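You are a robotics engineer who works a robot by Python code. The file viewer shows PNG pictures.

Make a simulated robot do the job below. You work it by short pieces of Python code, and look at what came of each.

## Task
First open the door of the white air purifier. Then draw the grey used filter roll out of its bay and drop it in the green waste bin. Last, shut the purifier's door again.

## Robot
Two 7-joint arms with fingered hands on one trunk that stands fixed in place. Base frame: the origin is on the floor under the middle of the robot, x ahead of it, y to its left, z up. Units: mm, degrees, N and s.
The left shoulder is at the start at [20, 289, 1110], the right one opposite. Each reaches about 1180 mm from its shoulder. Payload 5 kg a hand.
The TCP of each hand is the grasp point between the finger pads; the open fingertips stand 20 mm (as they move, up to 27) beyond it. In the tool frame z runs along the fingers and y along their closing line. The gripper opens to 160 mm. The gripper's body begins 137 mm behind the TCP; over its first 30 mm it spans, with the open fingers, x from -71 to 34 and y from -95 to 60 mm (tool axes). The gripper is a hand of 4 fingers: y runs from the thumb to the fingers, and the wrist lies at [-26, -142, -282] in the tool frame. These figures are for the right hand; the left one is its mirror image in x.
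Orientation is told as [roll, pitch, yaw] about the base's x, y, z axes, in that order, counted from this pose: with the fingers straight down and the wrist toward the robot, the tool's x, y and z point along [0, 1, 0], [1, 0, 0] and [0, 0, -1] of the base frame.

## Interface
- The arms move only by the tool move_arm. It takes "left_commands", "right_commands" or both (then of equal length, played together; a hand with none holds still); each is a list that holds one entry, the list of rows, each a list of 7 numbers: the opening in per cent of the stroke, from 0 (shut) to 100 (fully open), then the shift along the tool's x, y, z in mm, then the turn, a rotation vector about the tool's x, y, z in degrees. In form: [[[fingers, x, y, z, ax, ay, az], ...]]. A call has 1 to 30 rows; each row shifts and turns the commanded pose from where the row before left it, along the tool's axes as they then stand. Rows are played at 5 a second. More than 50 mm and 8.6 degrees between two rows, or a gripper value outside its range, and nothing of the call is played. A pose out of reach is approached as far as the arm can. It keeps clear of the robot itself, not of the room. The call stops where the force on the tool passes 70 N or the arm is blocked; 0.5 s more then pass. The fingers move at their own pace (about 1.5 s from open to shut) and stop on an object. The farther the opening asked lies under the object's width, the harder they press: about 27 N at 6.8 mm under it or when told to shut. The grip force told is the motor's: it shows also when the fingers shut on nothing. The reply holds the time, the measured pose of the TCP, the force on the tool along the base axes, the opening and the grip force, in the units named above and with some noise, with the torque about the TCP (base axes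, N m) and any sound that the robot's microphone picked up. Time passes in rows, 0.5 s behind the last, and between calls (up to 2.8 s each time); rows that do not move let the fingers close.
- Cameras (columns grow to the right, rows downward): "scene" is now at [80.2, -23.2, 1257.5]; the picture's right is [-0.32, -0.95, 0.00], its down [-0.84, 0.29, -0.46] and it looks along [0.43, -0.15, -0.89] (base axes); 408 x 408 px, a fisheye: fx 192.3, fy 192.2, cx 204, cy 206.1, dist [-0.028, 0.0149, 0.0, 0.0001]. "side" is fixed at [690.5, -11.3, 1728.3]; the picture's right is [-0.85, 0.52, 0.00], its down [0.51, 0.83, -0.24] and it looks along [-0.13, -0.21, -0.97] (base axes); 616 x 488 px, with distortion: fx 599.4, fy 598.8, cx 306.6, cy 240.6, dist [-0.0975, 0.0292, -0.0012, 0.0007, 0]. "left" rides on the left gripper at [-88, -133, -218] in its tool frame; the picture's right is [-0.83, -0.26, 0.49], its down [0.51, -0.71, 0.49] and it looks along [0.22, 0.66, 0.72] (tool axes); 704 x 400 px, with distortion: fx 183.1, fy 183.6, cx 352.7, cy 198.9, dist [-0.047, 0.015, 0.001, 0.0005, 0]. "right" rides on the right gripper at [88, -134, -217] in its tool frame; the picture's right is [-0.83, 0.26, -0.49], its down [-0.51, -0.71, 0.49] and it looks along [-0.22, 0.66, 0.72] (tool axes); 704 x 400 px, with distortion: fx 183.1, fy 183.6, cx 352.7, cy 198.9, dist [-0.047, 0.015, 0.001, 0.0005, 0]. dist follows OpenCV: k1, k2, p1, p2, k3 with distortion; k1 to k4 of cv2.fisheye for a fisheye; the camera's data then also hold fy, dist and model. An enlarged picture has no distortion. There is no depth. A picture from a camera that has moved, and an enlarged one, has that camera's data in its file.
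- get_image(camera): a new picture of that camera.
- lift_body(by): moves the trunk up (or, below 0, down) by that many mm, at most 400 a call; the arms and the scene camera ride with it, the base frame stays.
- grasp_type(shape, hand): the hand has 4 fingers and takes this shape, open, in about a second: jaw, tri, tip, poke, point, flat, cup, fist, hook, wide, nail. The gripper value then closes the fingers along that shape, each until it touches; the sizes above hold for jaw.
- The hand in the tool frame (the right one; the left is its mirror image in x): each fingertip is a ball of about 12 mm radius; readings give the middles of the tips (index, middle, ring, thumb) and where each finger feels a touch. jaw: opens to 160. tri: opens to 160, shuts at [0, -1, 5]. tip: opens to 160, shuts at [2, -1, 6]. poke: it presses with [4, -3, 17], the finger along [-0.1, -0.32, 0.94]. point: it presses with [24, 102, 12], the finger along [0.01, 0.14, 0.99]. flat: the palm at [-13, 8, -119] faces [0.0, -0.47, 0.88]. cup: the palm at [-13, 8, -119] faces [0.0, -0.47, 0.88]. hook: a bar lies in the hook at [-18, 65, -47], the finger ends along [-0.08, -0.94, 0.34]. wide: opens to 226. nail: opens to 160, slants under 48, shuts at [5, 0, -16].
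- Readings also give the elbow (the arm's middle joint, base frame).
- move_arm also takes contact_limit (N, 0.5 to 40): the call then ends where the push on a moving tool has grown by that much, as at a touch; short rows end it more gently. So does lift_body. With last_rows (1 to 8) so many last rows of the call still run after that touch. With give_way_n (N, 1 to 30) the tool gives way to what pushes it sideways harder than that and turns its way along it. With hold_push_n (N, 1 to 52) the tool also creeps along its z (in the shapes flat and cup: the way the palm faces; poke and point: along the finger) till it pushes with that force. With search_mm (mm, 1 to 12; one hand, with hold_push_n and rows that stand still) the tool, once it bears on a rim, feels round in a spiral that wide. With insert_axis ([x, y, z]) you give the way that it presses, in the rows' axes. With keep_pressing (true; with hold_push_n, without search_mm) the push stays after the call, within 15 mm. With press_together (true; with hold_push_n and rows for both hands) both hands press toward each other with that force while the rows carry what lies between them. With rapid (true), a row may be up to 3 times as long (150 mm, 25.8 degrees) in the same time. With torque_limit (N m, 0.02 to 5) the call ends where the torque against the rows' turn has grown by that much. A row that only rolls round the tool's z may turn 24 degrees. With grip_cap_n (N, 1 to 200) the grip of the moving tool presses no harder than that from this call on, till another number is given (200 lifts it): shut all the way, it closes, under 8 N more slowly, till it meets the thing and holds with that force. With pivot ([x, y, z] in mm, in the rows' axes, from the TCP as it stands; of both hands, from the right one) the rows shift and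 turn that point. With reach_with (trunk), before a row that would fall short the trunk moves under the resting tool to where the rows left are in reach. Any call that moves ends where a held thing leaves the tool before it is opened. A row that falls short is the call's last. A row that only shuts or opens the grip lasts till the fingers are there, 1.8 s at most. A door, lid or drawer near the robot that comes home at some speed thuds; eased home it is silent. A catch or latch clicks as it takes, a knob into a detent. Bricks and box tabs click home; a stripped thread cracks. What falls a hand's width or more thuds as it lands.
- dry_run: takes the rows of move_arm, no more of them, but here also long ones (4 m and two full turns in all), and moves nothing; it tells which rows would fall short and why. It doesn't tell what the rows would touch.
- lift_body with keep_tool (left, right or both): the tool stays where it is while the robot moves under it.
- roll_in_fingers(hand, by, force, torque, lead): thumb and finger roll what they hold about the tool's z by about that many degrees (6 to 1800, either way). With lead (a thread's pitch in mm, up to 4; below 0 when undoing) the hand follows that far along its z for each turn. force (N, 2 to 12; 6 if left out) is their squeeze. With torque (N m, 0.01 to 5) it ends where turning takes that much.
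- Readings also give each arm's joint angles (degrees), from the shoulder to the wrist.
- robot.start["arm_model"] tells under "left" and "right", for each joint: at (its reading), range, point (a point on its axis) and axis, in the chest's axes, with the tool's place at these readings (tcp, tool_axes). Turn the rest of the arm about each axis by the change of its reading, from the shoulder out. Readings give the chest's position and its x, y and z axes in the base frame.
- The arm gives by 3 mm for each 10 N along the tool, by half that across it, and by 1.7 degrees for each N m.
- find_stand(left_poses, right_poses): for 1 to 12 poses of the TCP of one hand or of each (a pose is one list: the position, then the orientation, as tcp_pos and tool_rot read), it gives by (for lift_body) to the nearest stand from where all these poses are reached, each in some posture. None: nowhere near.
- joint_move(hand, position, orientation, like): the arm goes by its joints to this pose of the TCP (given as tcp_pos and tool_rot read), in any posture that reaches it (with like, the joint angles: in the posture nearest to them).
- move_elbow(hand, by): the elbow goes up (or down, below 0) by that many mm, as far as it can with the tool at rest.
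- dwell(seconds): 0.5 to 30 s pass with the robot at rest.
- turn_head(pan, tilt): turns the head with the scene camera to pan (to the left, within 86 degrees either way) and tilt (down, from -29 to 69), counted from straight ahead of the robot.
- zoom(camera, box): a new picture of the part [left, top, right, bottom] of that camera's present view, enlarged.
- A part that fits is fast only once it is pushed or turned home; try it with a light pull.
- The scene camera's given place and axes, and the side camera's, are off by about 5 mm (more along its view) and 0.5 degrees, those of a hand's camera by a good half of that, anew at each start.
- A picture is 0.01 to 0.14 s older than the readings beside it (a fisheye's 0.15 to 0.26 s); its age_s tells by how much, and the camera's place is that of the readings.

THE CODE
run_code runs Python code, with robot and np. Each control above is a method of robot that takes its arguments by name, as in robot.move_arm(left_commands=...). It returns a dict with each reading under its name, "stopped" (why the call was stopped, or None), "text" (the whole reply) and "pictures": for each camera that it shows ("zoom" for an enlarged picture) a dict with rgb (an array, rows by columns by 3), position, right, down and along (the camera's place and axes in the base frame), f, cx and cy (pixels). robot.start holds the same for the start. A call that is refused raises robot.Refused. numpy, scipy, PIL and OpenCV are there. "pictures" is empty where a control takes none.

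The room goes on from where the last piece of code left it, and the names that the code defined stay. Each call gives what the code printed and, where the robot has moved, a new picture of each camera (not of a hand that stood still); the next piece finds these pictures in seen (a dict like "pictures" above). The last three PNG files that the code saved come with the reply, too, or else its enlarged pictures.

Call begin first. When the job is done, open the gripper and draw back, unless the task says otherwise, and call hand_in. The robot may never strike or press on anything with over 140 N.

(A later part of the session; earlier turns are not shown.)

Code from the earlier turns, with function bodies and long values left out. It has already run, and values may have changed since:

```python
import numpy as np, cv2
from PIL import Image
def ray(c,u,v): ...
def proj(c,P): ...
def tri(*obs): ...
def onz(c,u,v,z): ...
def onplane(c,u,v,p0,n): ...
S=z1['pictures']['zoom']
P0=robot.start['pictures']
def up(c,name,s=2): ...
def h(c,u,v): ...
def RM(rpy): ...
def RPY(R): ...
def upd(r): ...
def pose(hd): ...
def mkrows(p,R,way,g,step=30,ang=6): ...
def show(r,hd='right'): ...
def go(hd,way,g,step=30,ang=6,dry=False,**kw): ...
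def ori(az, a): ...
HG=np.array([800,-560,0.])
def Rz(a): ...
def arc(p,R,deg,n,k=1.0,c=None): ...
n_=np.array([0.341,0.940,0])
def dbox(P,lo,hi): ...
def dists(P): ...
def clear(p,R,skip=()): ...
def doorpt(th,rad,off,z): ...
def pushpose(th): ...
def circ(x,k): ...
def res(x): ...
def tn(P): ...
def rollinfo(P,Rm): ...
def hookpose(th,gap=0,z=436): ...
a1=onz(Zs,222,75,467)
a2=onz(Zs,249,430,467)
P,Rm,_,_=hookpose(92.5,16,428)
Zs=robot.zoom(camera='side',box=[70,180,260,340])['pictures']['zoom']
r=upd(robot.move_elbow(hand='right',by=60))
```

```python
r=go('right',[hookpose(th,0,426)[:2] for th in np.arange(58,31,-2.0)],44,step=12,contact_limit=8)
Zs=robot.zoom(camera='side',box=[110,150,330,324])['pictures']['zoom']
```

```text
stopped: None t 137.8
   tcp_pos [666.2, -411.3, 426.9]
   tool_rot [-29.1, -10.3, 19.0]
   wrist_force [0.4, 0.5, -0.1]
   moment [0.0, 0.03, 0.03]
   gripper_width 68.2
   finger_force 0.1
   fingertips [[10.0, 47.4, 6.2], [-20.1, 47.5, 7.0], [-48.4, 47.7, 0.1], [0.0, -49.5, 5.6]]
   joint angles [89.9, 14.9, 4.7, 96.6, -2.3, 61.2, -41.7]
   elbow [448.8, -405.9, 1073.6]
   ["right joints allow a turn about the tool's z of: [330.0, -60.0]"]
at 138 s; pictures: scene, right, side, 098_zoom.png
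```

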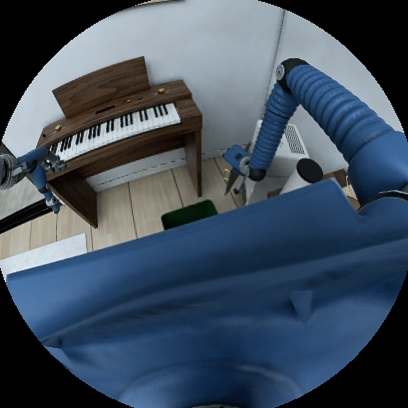

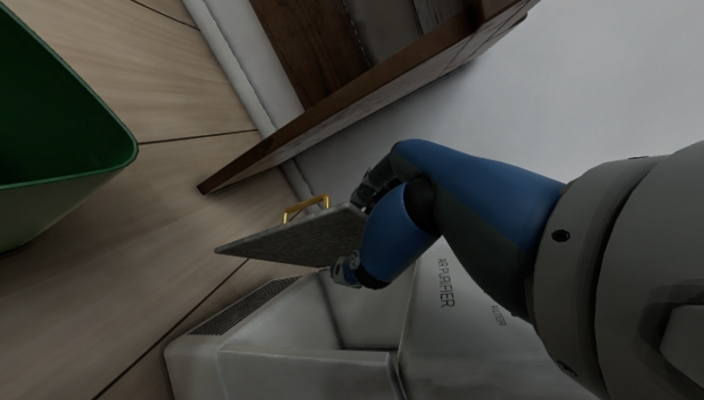

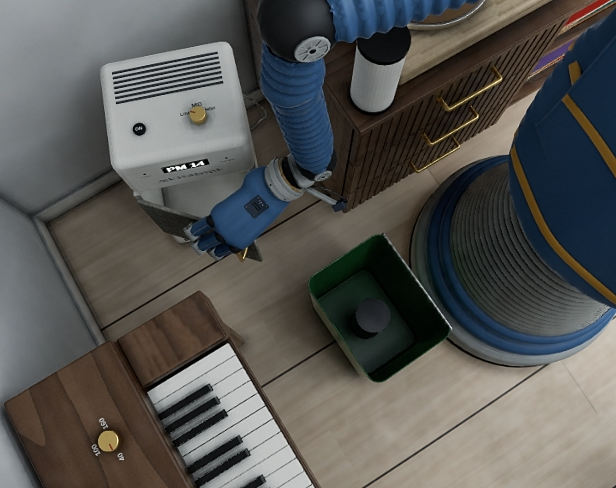

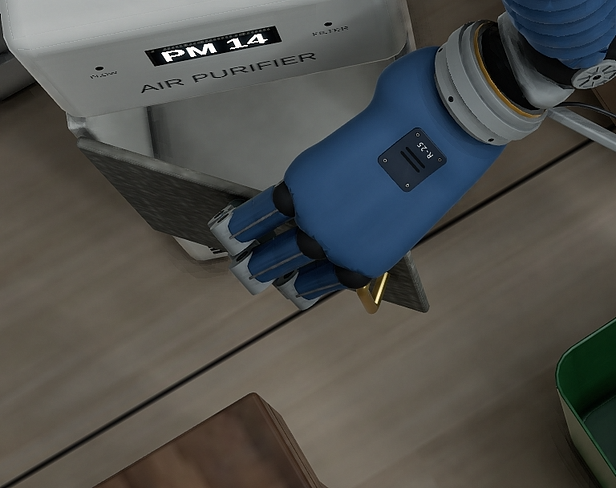

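```python
p,R=pose('right')
m=np.array([0.766,0.643,0])
r=go('right',[(p+8*m,R),(p+10*m+np.array([0,8,90]),R)],44,step=12,contact_limit=4)
def shutpose(th,off=17):
    f=np.clip((30-th)/30,0,1)
    return doorpt(th,190,off,425),ori(-98-4*f,42-6*f)
def partdoor(P,Rm,th):
    a=np.radians(160-th);u=np.array([np.cos(a),np.sin(a),0]);m=np.array([np.sin(a),-np.cos(a),0])
    o={}
    for k,c in dict(idx=[14,7,6],mid=[-16,7,5],th=[0,-7,3],th1=[0,-30,-25],th2=[0,-48,-50],thb=[10,-60,-110],ringk=[-45,20,-50]).items():
        Q=P+Rm@np.array(c,float)-HG;o[k]=(round(Q@u),round(Q@m),round(Q[2]))
    return o
for th,off in((30,42),(30,17),(15,17),(0,17)):
    P,Rm=shutpose(th,off);print(th,P.round(),clear(P,Rm),partdoor(P,Rm,th))
P,Rm=shutpose(30,42);print(clear(P+np.array([-20,0,100]),Rm))
```

```text
stopped: None t 142.2
   tcp_pos [674.5, -397.6, 515.7]
   tool_rot [-28.9, -10.2, 19.0]
   wrist_force [-0.6, -0.4, -0.2]
   moment [0.01, -0.04, -0.01]
   gripper_width 68.2
   finger_force 0.2
   fingertips [[10.0, 47.4, 6.2], [-20.1, 47.5, 7.0], [-48.4, 47.7, 0.1], [0.0, -49.5, 5.6]]
   joint angles [101.4, 14.8, 3.9, 106.8, 0.4, 60.2, -43.9]
   elbow [450.3, -399.8, 1159.4]
   ["right joints allow a turn about the tool's z of: [320.0, -250.0]"]
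30 [ 710. -387.  425.] {'pur': (141, 'k2'), 'piano': (34, 'palm2'), 'cab': (279, 'wrist'), 'spare': (300, 'wrist'), 'bin': (138, 'cam')} {'idx': (188, 50, 411), 'mid': (175, 36, 434), 'th': (194, 36, 423), 'th1': (225, 36, 442), 'th2': (251, 37, 458), 'thb': (294, 68, 491), 'ringk': (180, 61, 492)}
30 [ 691. -404.  425.] {'pur': (120, 'th2'), 'piano': (57, 'palm2'), 'cab': (254, 'wrist'), 'spare': (275, 'wrist'), 'bin': (134, 'cam')} {'idx': (188, 25, 411), 'mid': (175, 11, 434), 'th': (194, 11, 423), 'th1': (225, 11, 442), 'th2': (251, 12, 458), 'thb': (294, 43, 491), 'ringk': (180, 36, 492)}
15 [ 654. -437.  425.] {'pur': (77, 'k2'), 'piano': (100, 'palm2'), 'cab': (220, 'wrist'), 'spare': (241, 'wrist'), 'bin': (121, 'cam')} {'idx': (185, 24, 410), 'mid': (178, 7, 434), 'th': (195, 12, 423), 'th1': (225, 22, 441), 'th2': (250, 32, 456), 'thb': (283, 75, 486), 'ringk': (176, 35, 491)}
0 [ 627. -479.  425.] {'pur': (31, 'k2'), 'piano': (141, 'palm1'), 'cab': (189, 'wrist'), 'spare': (210, 'wrist'), 'bin': (109, 'cam')} {'idx': (184, 21, 410), 'mid': (181, 5, 435), 'th': (197, 14, 423), 'th1': (223, 33, 440), 'th2': (243, 50, 454), 'thb': (263, 103, 482), 'ringk': (172, 34, 491)}
{'pur': (134, 'k2'), 'piano': (31, 'palm1'), 'cab': (279, 'fl'), 'spare': (285, 'wrist'), 'bin': (234, 'cam')}
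at 142 s; pictures: scene, right, side
```

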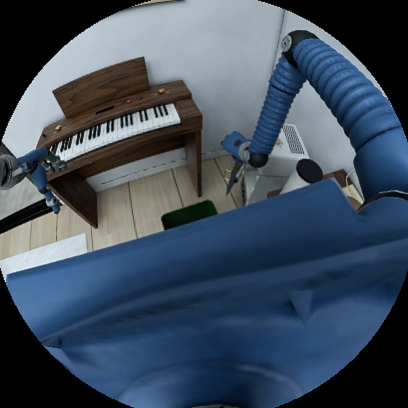

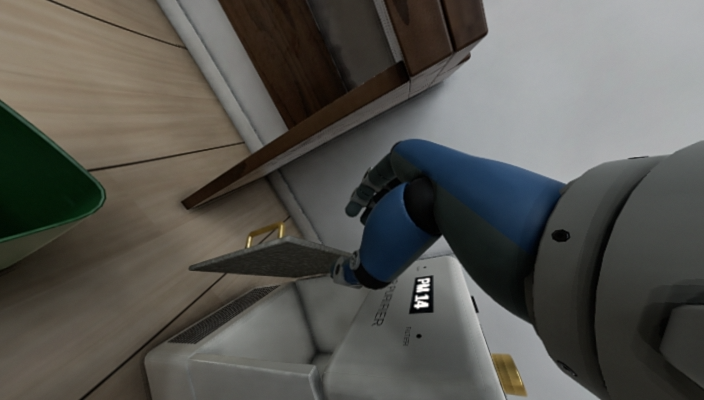

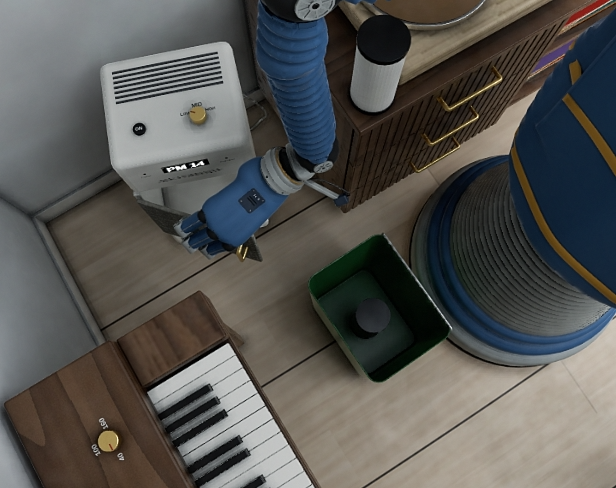

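```python
def shutpose(th,off=17):
    f=np.clip((30-th)/30,0,1)
    return doorpt(th,192,off,431),ori(-100-2*f,42-6*f)
r=upd(robot.move_arm(right_commands=[[[20,0,0,0,0,0,0]]*2]))
p,R=pose('right')
r=go('right',[(p+np.array([0,10,25]),R)],20,step=15)
r=upd(robot.grasp_type(shape='tri',hand='right'))
P,Rm=shutpose(30,40)
w=np.array([675,-390,535.]);print(clear(w,Rm),clear(P+np.array([0,0,60]),Rm),clear(P,Rm))
r=go('right',[(w,Rm)],0,step=15,ang=3)
r=go('right',[(P+np.array([-4,0,65]),Rm),(P,Rm)],0,step=12,contact_limit=4)
Zs=robot.zoom(camera='side',box=[110,150,330,324])['pictures']['zoom']
```

```text
stopped: None t 144.5
   tcp_pos [674.2, -387.8, 542.3]
   tool_rot [-28.9, -10.2, 19.0]
   wrist_force [0.7, -0.5, 0.5]
   moment [-0.01, 0.03, 0.02]
   gripper_width 31.0
   finger_force 0.1
   fingertips [[9.5, 28.0, 5.8], [-18.8, 28.1, 6.4], [-47.6, 29.2, 0.1], [0.4, -30.7, 5.1]]
   joint angles [104.7, 13.8, 4.0, 109.8, 2.0, 60.1, -44.5]
   elbow [449.2, -392.4, 1186.1]
   ["right joints allow a turn about the tool's z of: [320.0, -250.0]"]
{'pur': (125, 'k2'), 'piano': (41, 'palm2'), 'cab': (273, 'fl'), 'spare': (279, 'fl'), 'bin': (240, 'th')} {'pur': (138, 'k2'), 'piano': (16, 'palm1'), 'cab': (294, 'fl'), 'spare': (306, 'wrist'), 'bin': (203, 'cam')} {'pur': (138, 'k2'), 'piano': (33, 'palm1'), 'cab': (285, 'wrist'), 'spare': (306, 'wrist'), 'bin': (145, 'cam')}
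stopped: None t 149.0
   tcp_pos [676.2, -388.5, 534.7]
   tool_rot [-48.0, 0.2, -10.0]
   wrist_force [0.4, 0.0, -0.2]
   moment [0.01, -0.01, 0.05]
   gripper_width 83.1
   finger_force 0.2
   fingertips [[15.2, 59.7, 7.0], [-15.4, 45.7, 6.7], [-44.5, -11.5, -86.9], [-0.3, -55.4, 4.7]]
   joint angles [99.0, -5.7, 8.2, 89.0, 68.0, 60.0, -75.5]
   elbow [463.8, -239.4, 1145.0]
   ["right joints allow a turn about the tool's z of: [80.0, -50.0]"]
stopped: None t 154.4
   tcp_pos [706.5, -388.7, 429.9]
   tool_rot [-48.0, 0.1, -9.8]
   wrist_force [0.1, 0.2, 0.1]
   moment [0.03, 0.0, 0.03]
   gripper_width 0.0
   finger_force 20.0
   fingertips [[16.3, 6.3, 5.4], [-15.7, 5.6, 4.6], [-45.0, -7.4, -102.6], [-0.1, -9.1, 2.7]]
   joint angles [83.9, -5.7, 7.0, 68.8, 68.9, 58.0, -81.3]
   elbow [458.7, -241.9, 1029.4]
   ["right joints allow a turn about the tool's z of: [50.0, -50.0]"]
at 154 s; pictures: scene, right, side, 107_zoom.png
```

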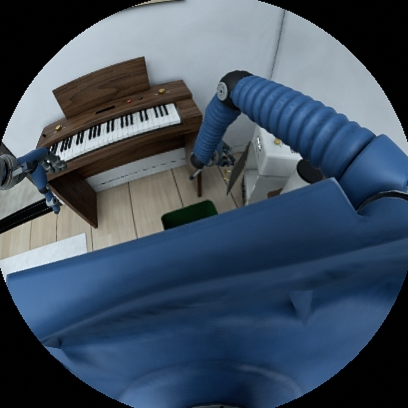

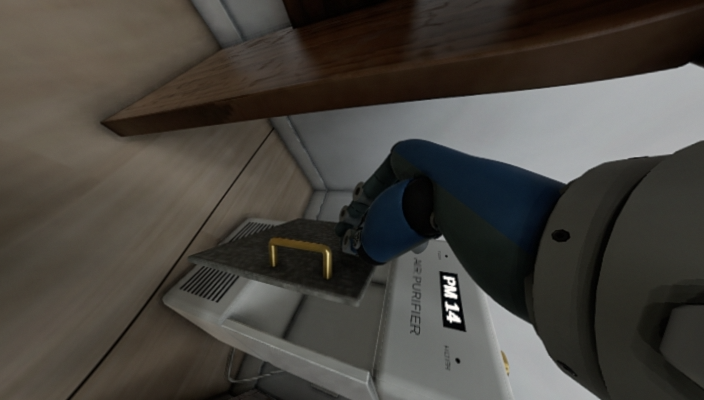

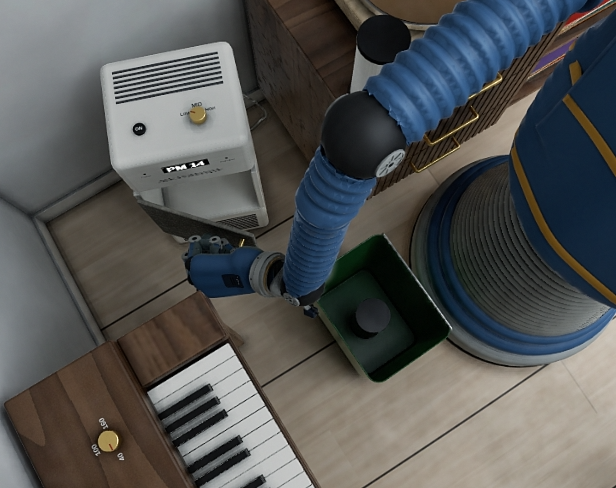

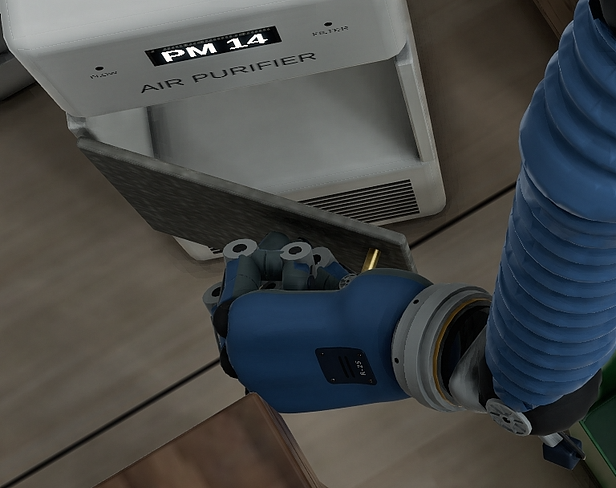

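```python
r=go('right',[shutpose(th,26) for th in np.arange(30,5,-1.5)],0,step=12,contact_limit=8)
if not r['stopped']:
    r=go('right',[shutpose(th,26) for th in np.arange(5.4,-2.6,-0.5)],0,step=12,contact_limit=7)
Zs=robot.zoom(camera='side',box=[90,100,290,260])['pictures']['zoom']
Zr=robot.zoom(camera='right',box=[200,170,480,330])['pictures']['zoom']
```

```text
stopped: None t 158.5
   tcp_pos [639.1, -451.7, 431.8]
   tool_rot [-52.7, -0.1, -11.6]
   wrist_force [0.4, 0.2, 0.7]
   moment [-0.03, -0.03, 0.04]
   gripper_width 0.0
   finger_force 19.8
   fingertips [[15.0, 5.9, 5.6], [-15.7, 5.6, 4.6], [-45.0, -7.4, -102.6], [-0.8, -8.7, 3.3]]
   joint angles [84.7, -4.3, 3.5, 78.6, 65.6, 62.1, -72.9]
   elbow [460.2, -252.6, 1032.4]
   ["right joints allow a turn about the tool's z of: [60.0, -50.0]"]
stopped: stopped in row 10 (right hand): the force on the tool changed by as much as was asked; the commanded pose now lies on the row's line, as far along as the tool got t 161.0
   tcp_pos [633.5, -460.3, 430.7]
   tool_rot [-53.5, -0.1, -11.8]
   wrist_force [1.9, 2.6, -1.0]
   moment [-0.01, 0.01, 0.06]
   gripper_width 0.0
   finger_force 20.2
   fingertips [[15.0, 5.9, 5.6], [-15.8, 6.1, 4.6], [-45.0, -7.4, -102.6], [-0.8, -8.7, 3.3]]
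   joint angles [84.3, -4.2, 3.0, 78.7, 65.6, 62.5, -73.0]
   elbow [461.9, -257.8, 1027.9]
   ["right joints allow a turn about the tool's z of: [60.0, -50.0]", "stopped in row 10 (right hand): the force on the tool changed by as much as was asked; the commanded pose now lies on the row's line, as far along as the tool got"]
at 161 s; pictures: scene, right, side, 111_zoom.png, 112_zoom.png
```

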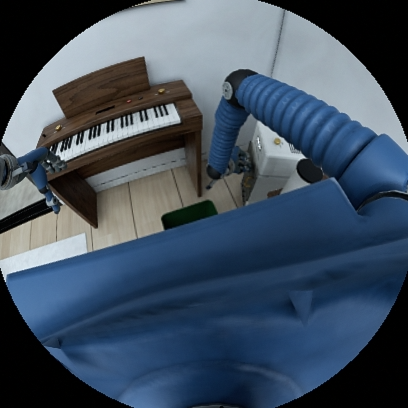

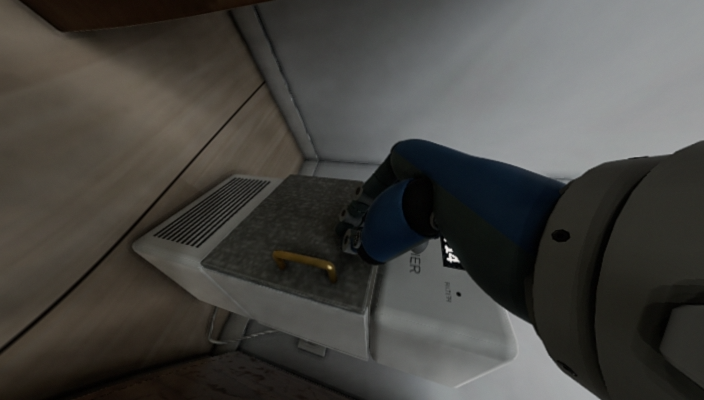

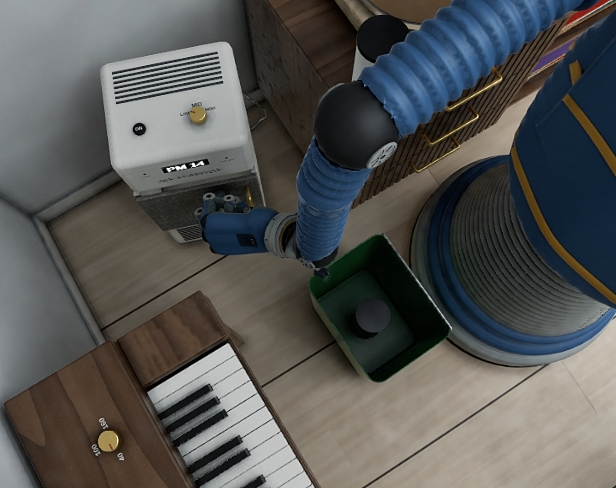

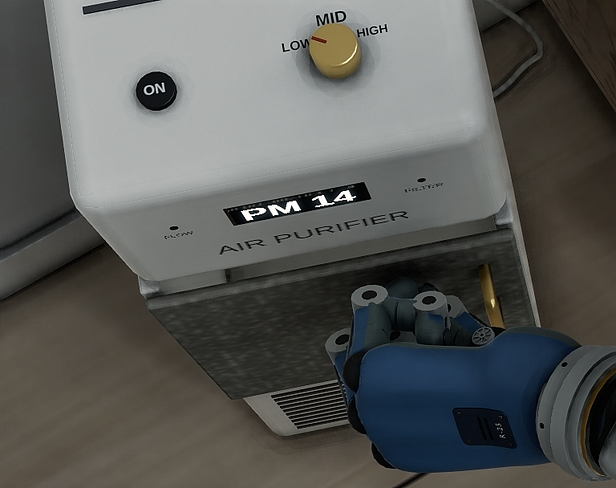

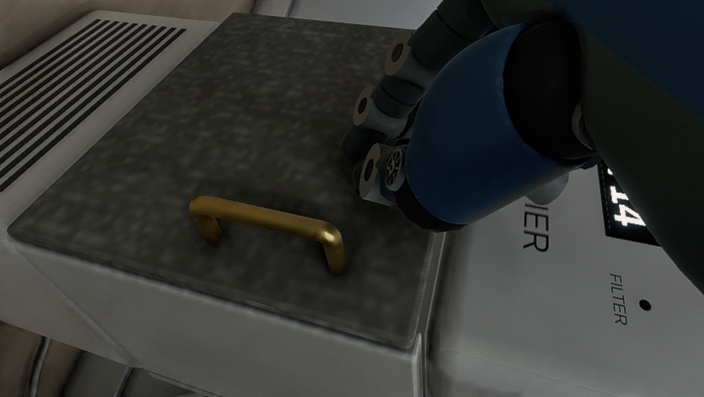

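```python
p,R=pose('right')
r=go('right',[(p+45*n_,R),(np.array([610,-345,530.]),ori(-92,45))],0,step=12,ang=3)
r=go('right',[(np.array([560,-300,620.]),ori(-90,55))],100,step=15,ang=3)
r=upd(robot.dwell(seconds=3))
F=robot.zoom(camera='side',box=[90,100,290,260])['pictures']['zoom']
Fs=robot.get_image(camera='side')['pictures']['side']
g=lambda c:cv2.GaussianBlur(cv2.cvtColor(c['rgb'],cv2.COLOR_RGB2GRAY),(3,3),0).astype(np.float32)
for nm,(x0,y0,x1,y1) in dict(handle=(465,250,525,350),corner=(485,215,535,260),knob=(290,10,390,90)).items():
    print(nm,cv2.phaseCorrelate(g(S)[y0:y1,x0:x1],g(F)[y0:y1,x0:x1]))
d=np.clip(np.abs(g(S)-g(F))*4,0,255).astype(np.uint8);d2=np.clip(np.abs(g(P0['side'])-g(Fs))*4,0,255).astype(np.uint8)
Image.fromarray(np.hstack([S['rgb'],F['rgb']])).save('a.png');Image.fromarray(np.hstack([d,d2])).save('b.png')
```

```text
stopped: None t 164.6
   tcp_pos [610.6, -345.5, 530.0]
   tool_rot [-45.3, 0.2, -2.0]
   wrist_force [0.1, -0.1, 1.0]
   moment [-0.03, -0.01, -0.02]
   gripper_width 0.0
   finger_force 19.8
   fingertips [[15.0, 5.9, 5.6], [-15.8, 6.1, 4.6], [-45.0, -7.4, -102.6], [-0.8, -8.7, 3.3]]
   joint angles [101.2, -8.9, 9.1, 103.0, 57.2, 62.8, -61.8]
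   elbow [457.4, -214.2, 1163.9]
   ["right joints allow a turn about the tool's z of: [140.0, -190.0]"]
stopped: None t 166.6
   tcp_pos [559.7, -299.3, 619.0]
   tool_rot [-34.6, -0.2, -0.1]
   wrist_force [-0.4, -0.5, 0.2]
   moment [-0.02, -0.01, -0.01]
   gripper_width 153.4
   finger_force 0.1
   fingertips [[15.7, 92.2, 5.1], [-15.1, 92.0, 5.8], [-45.3, -11.4, -87.0], [-0.6, -93.8, 3.3]]
   joint angles [116.2, -5.2, 15.1, 122.3, 50.8, 61.5, -52.1]
   elbow [433.7, -238.5, 1277.1]
   ["right joints allow a turn about the tool's z of: [310.0, -250.0]"]
handle ((-0.00403450101646996, 0.29365303273779375), 0.5674305203755696)
corner ((0.03620580039515886, 0.34466265245118066), 0.9938555335998536)
knob ((0.024192442647716916, 0.01015987748242253), 0.9307687277793885)
at 171 s; pictures: scene, right, side, a.png, b.png
```

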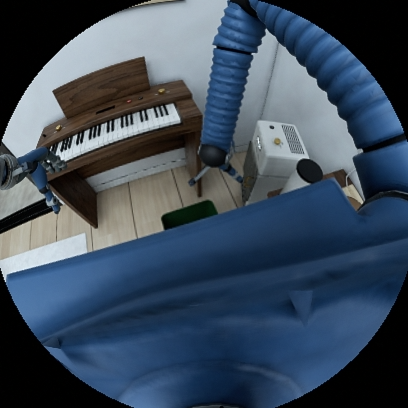

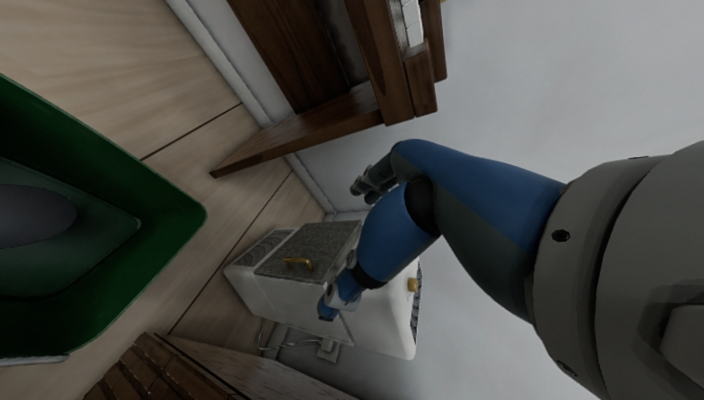

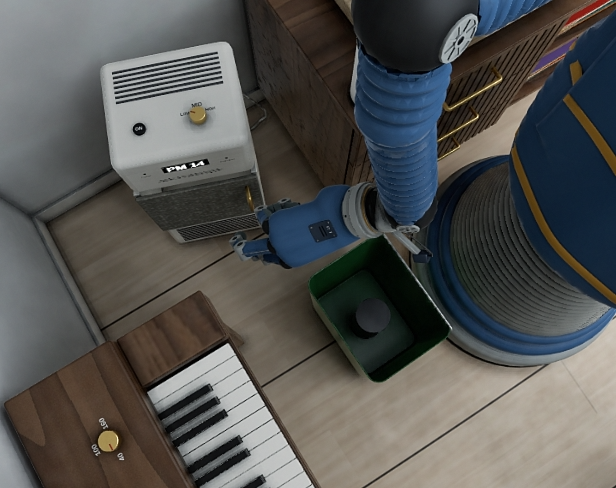

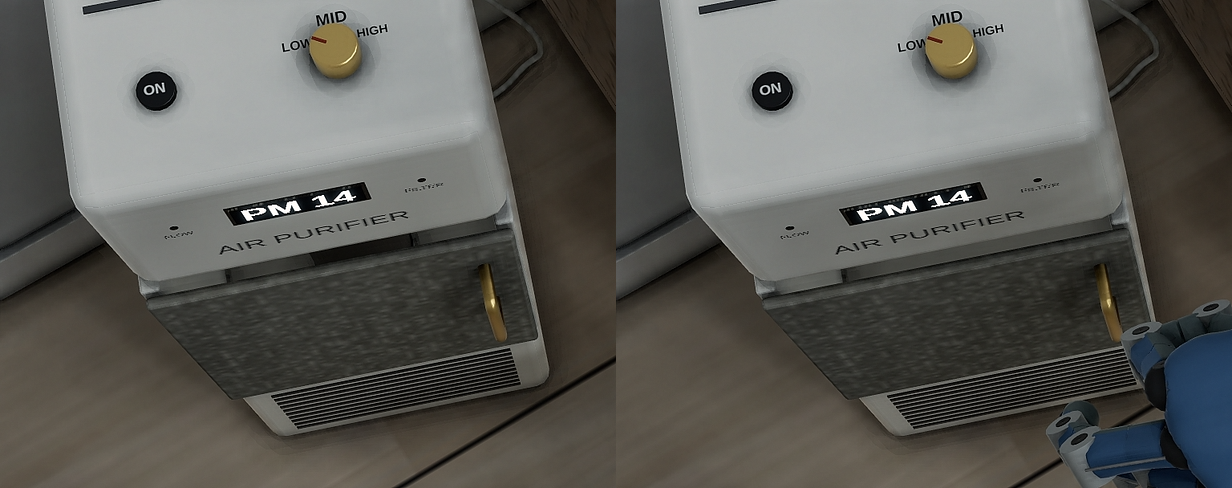

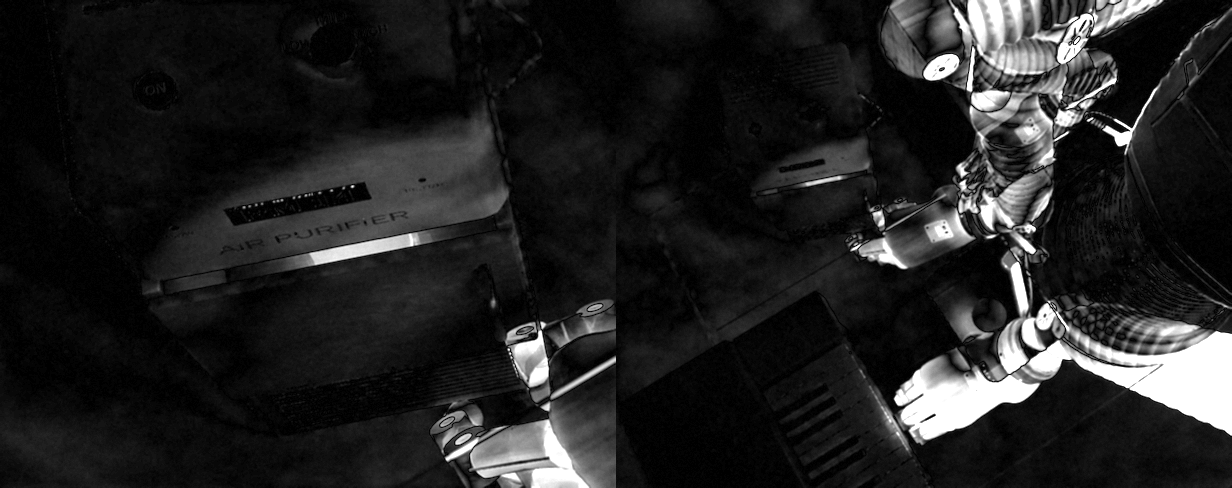

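Request:
hand_in()

```text
Handed in.
```

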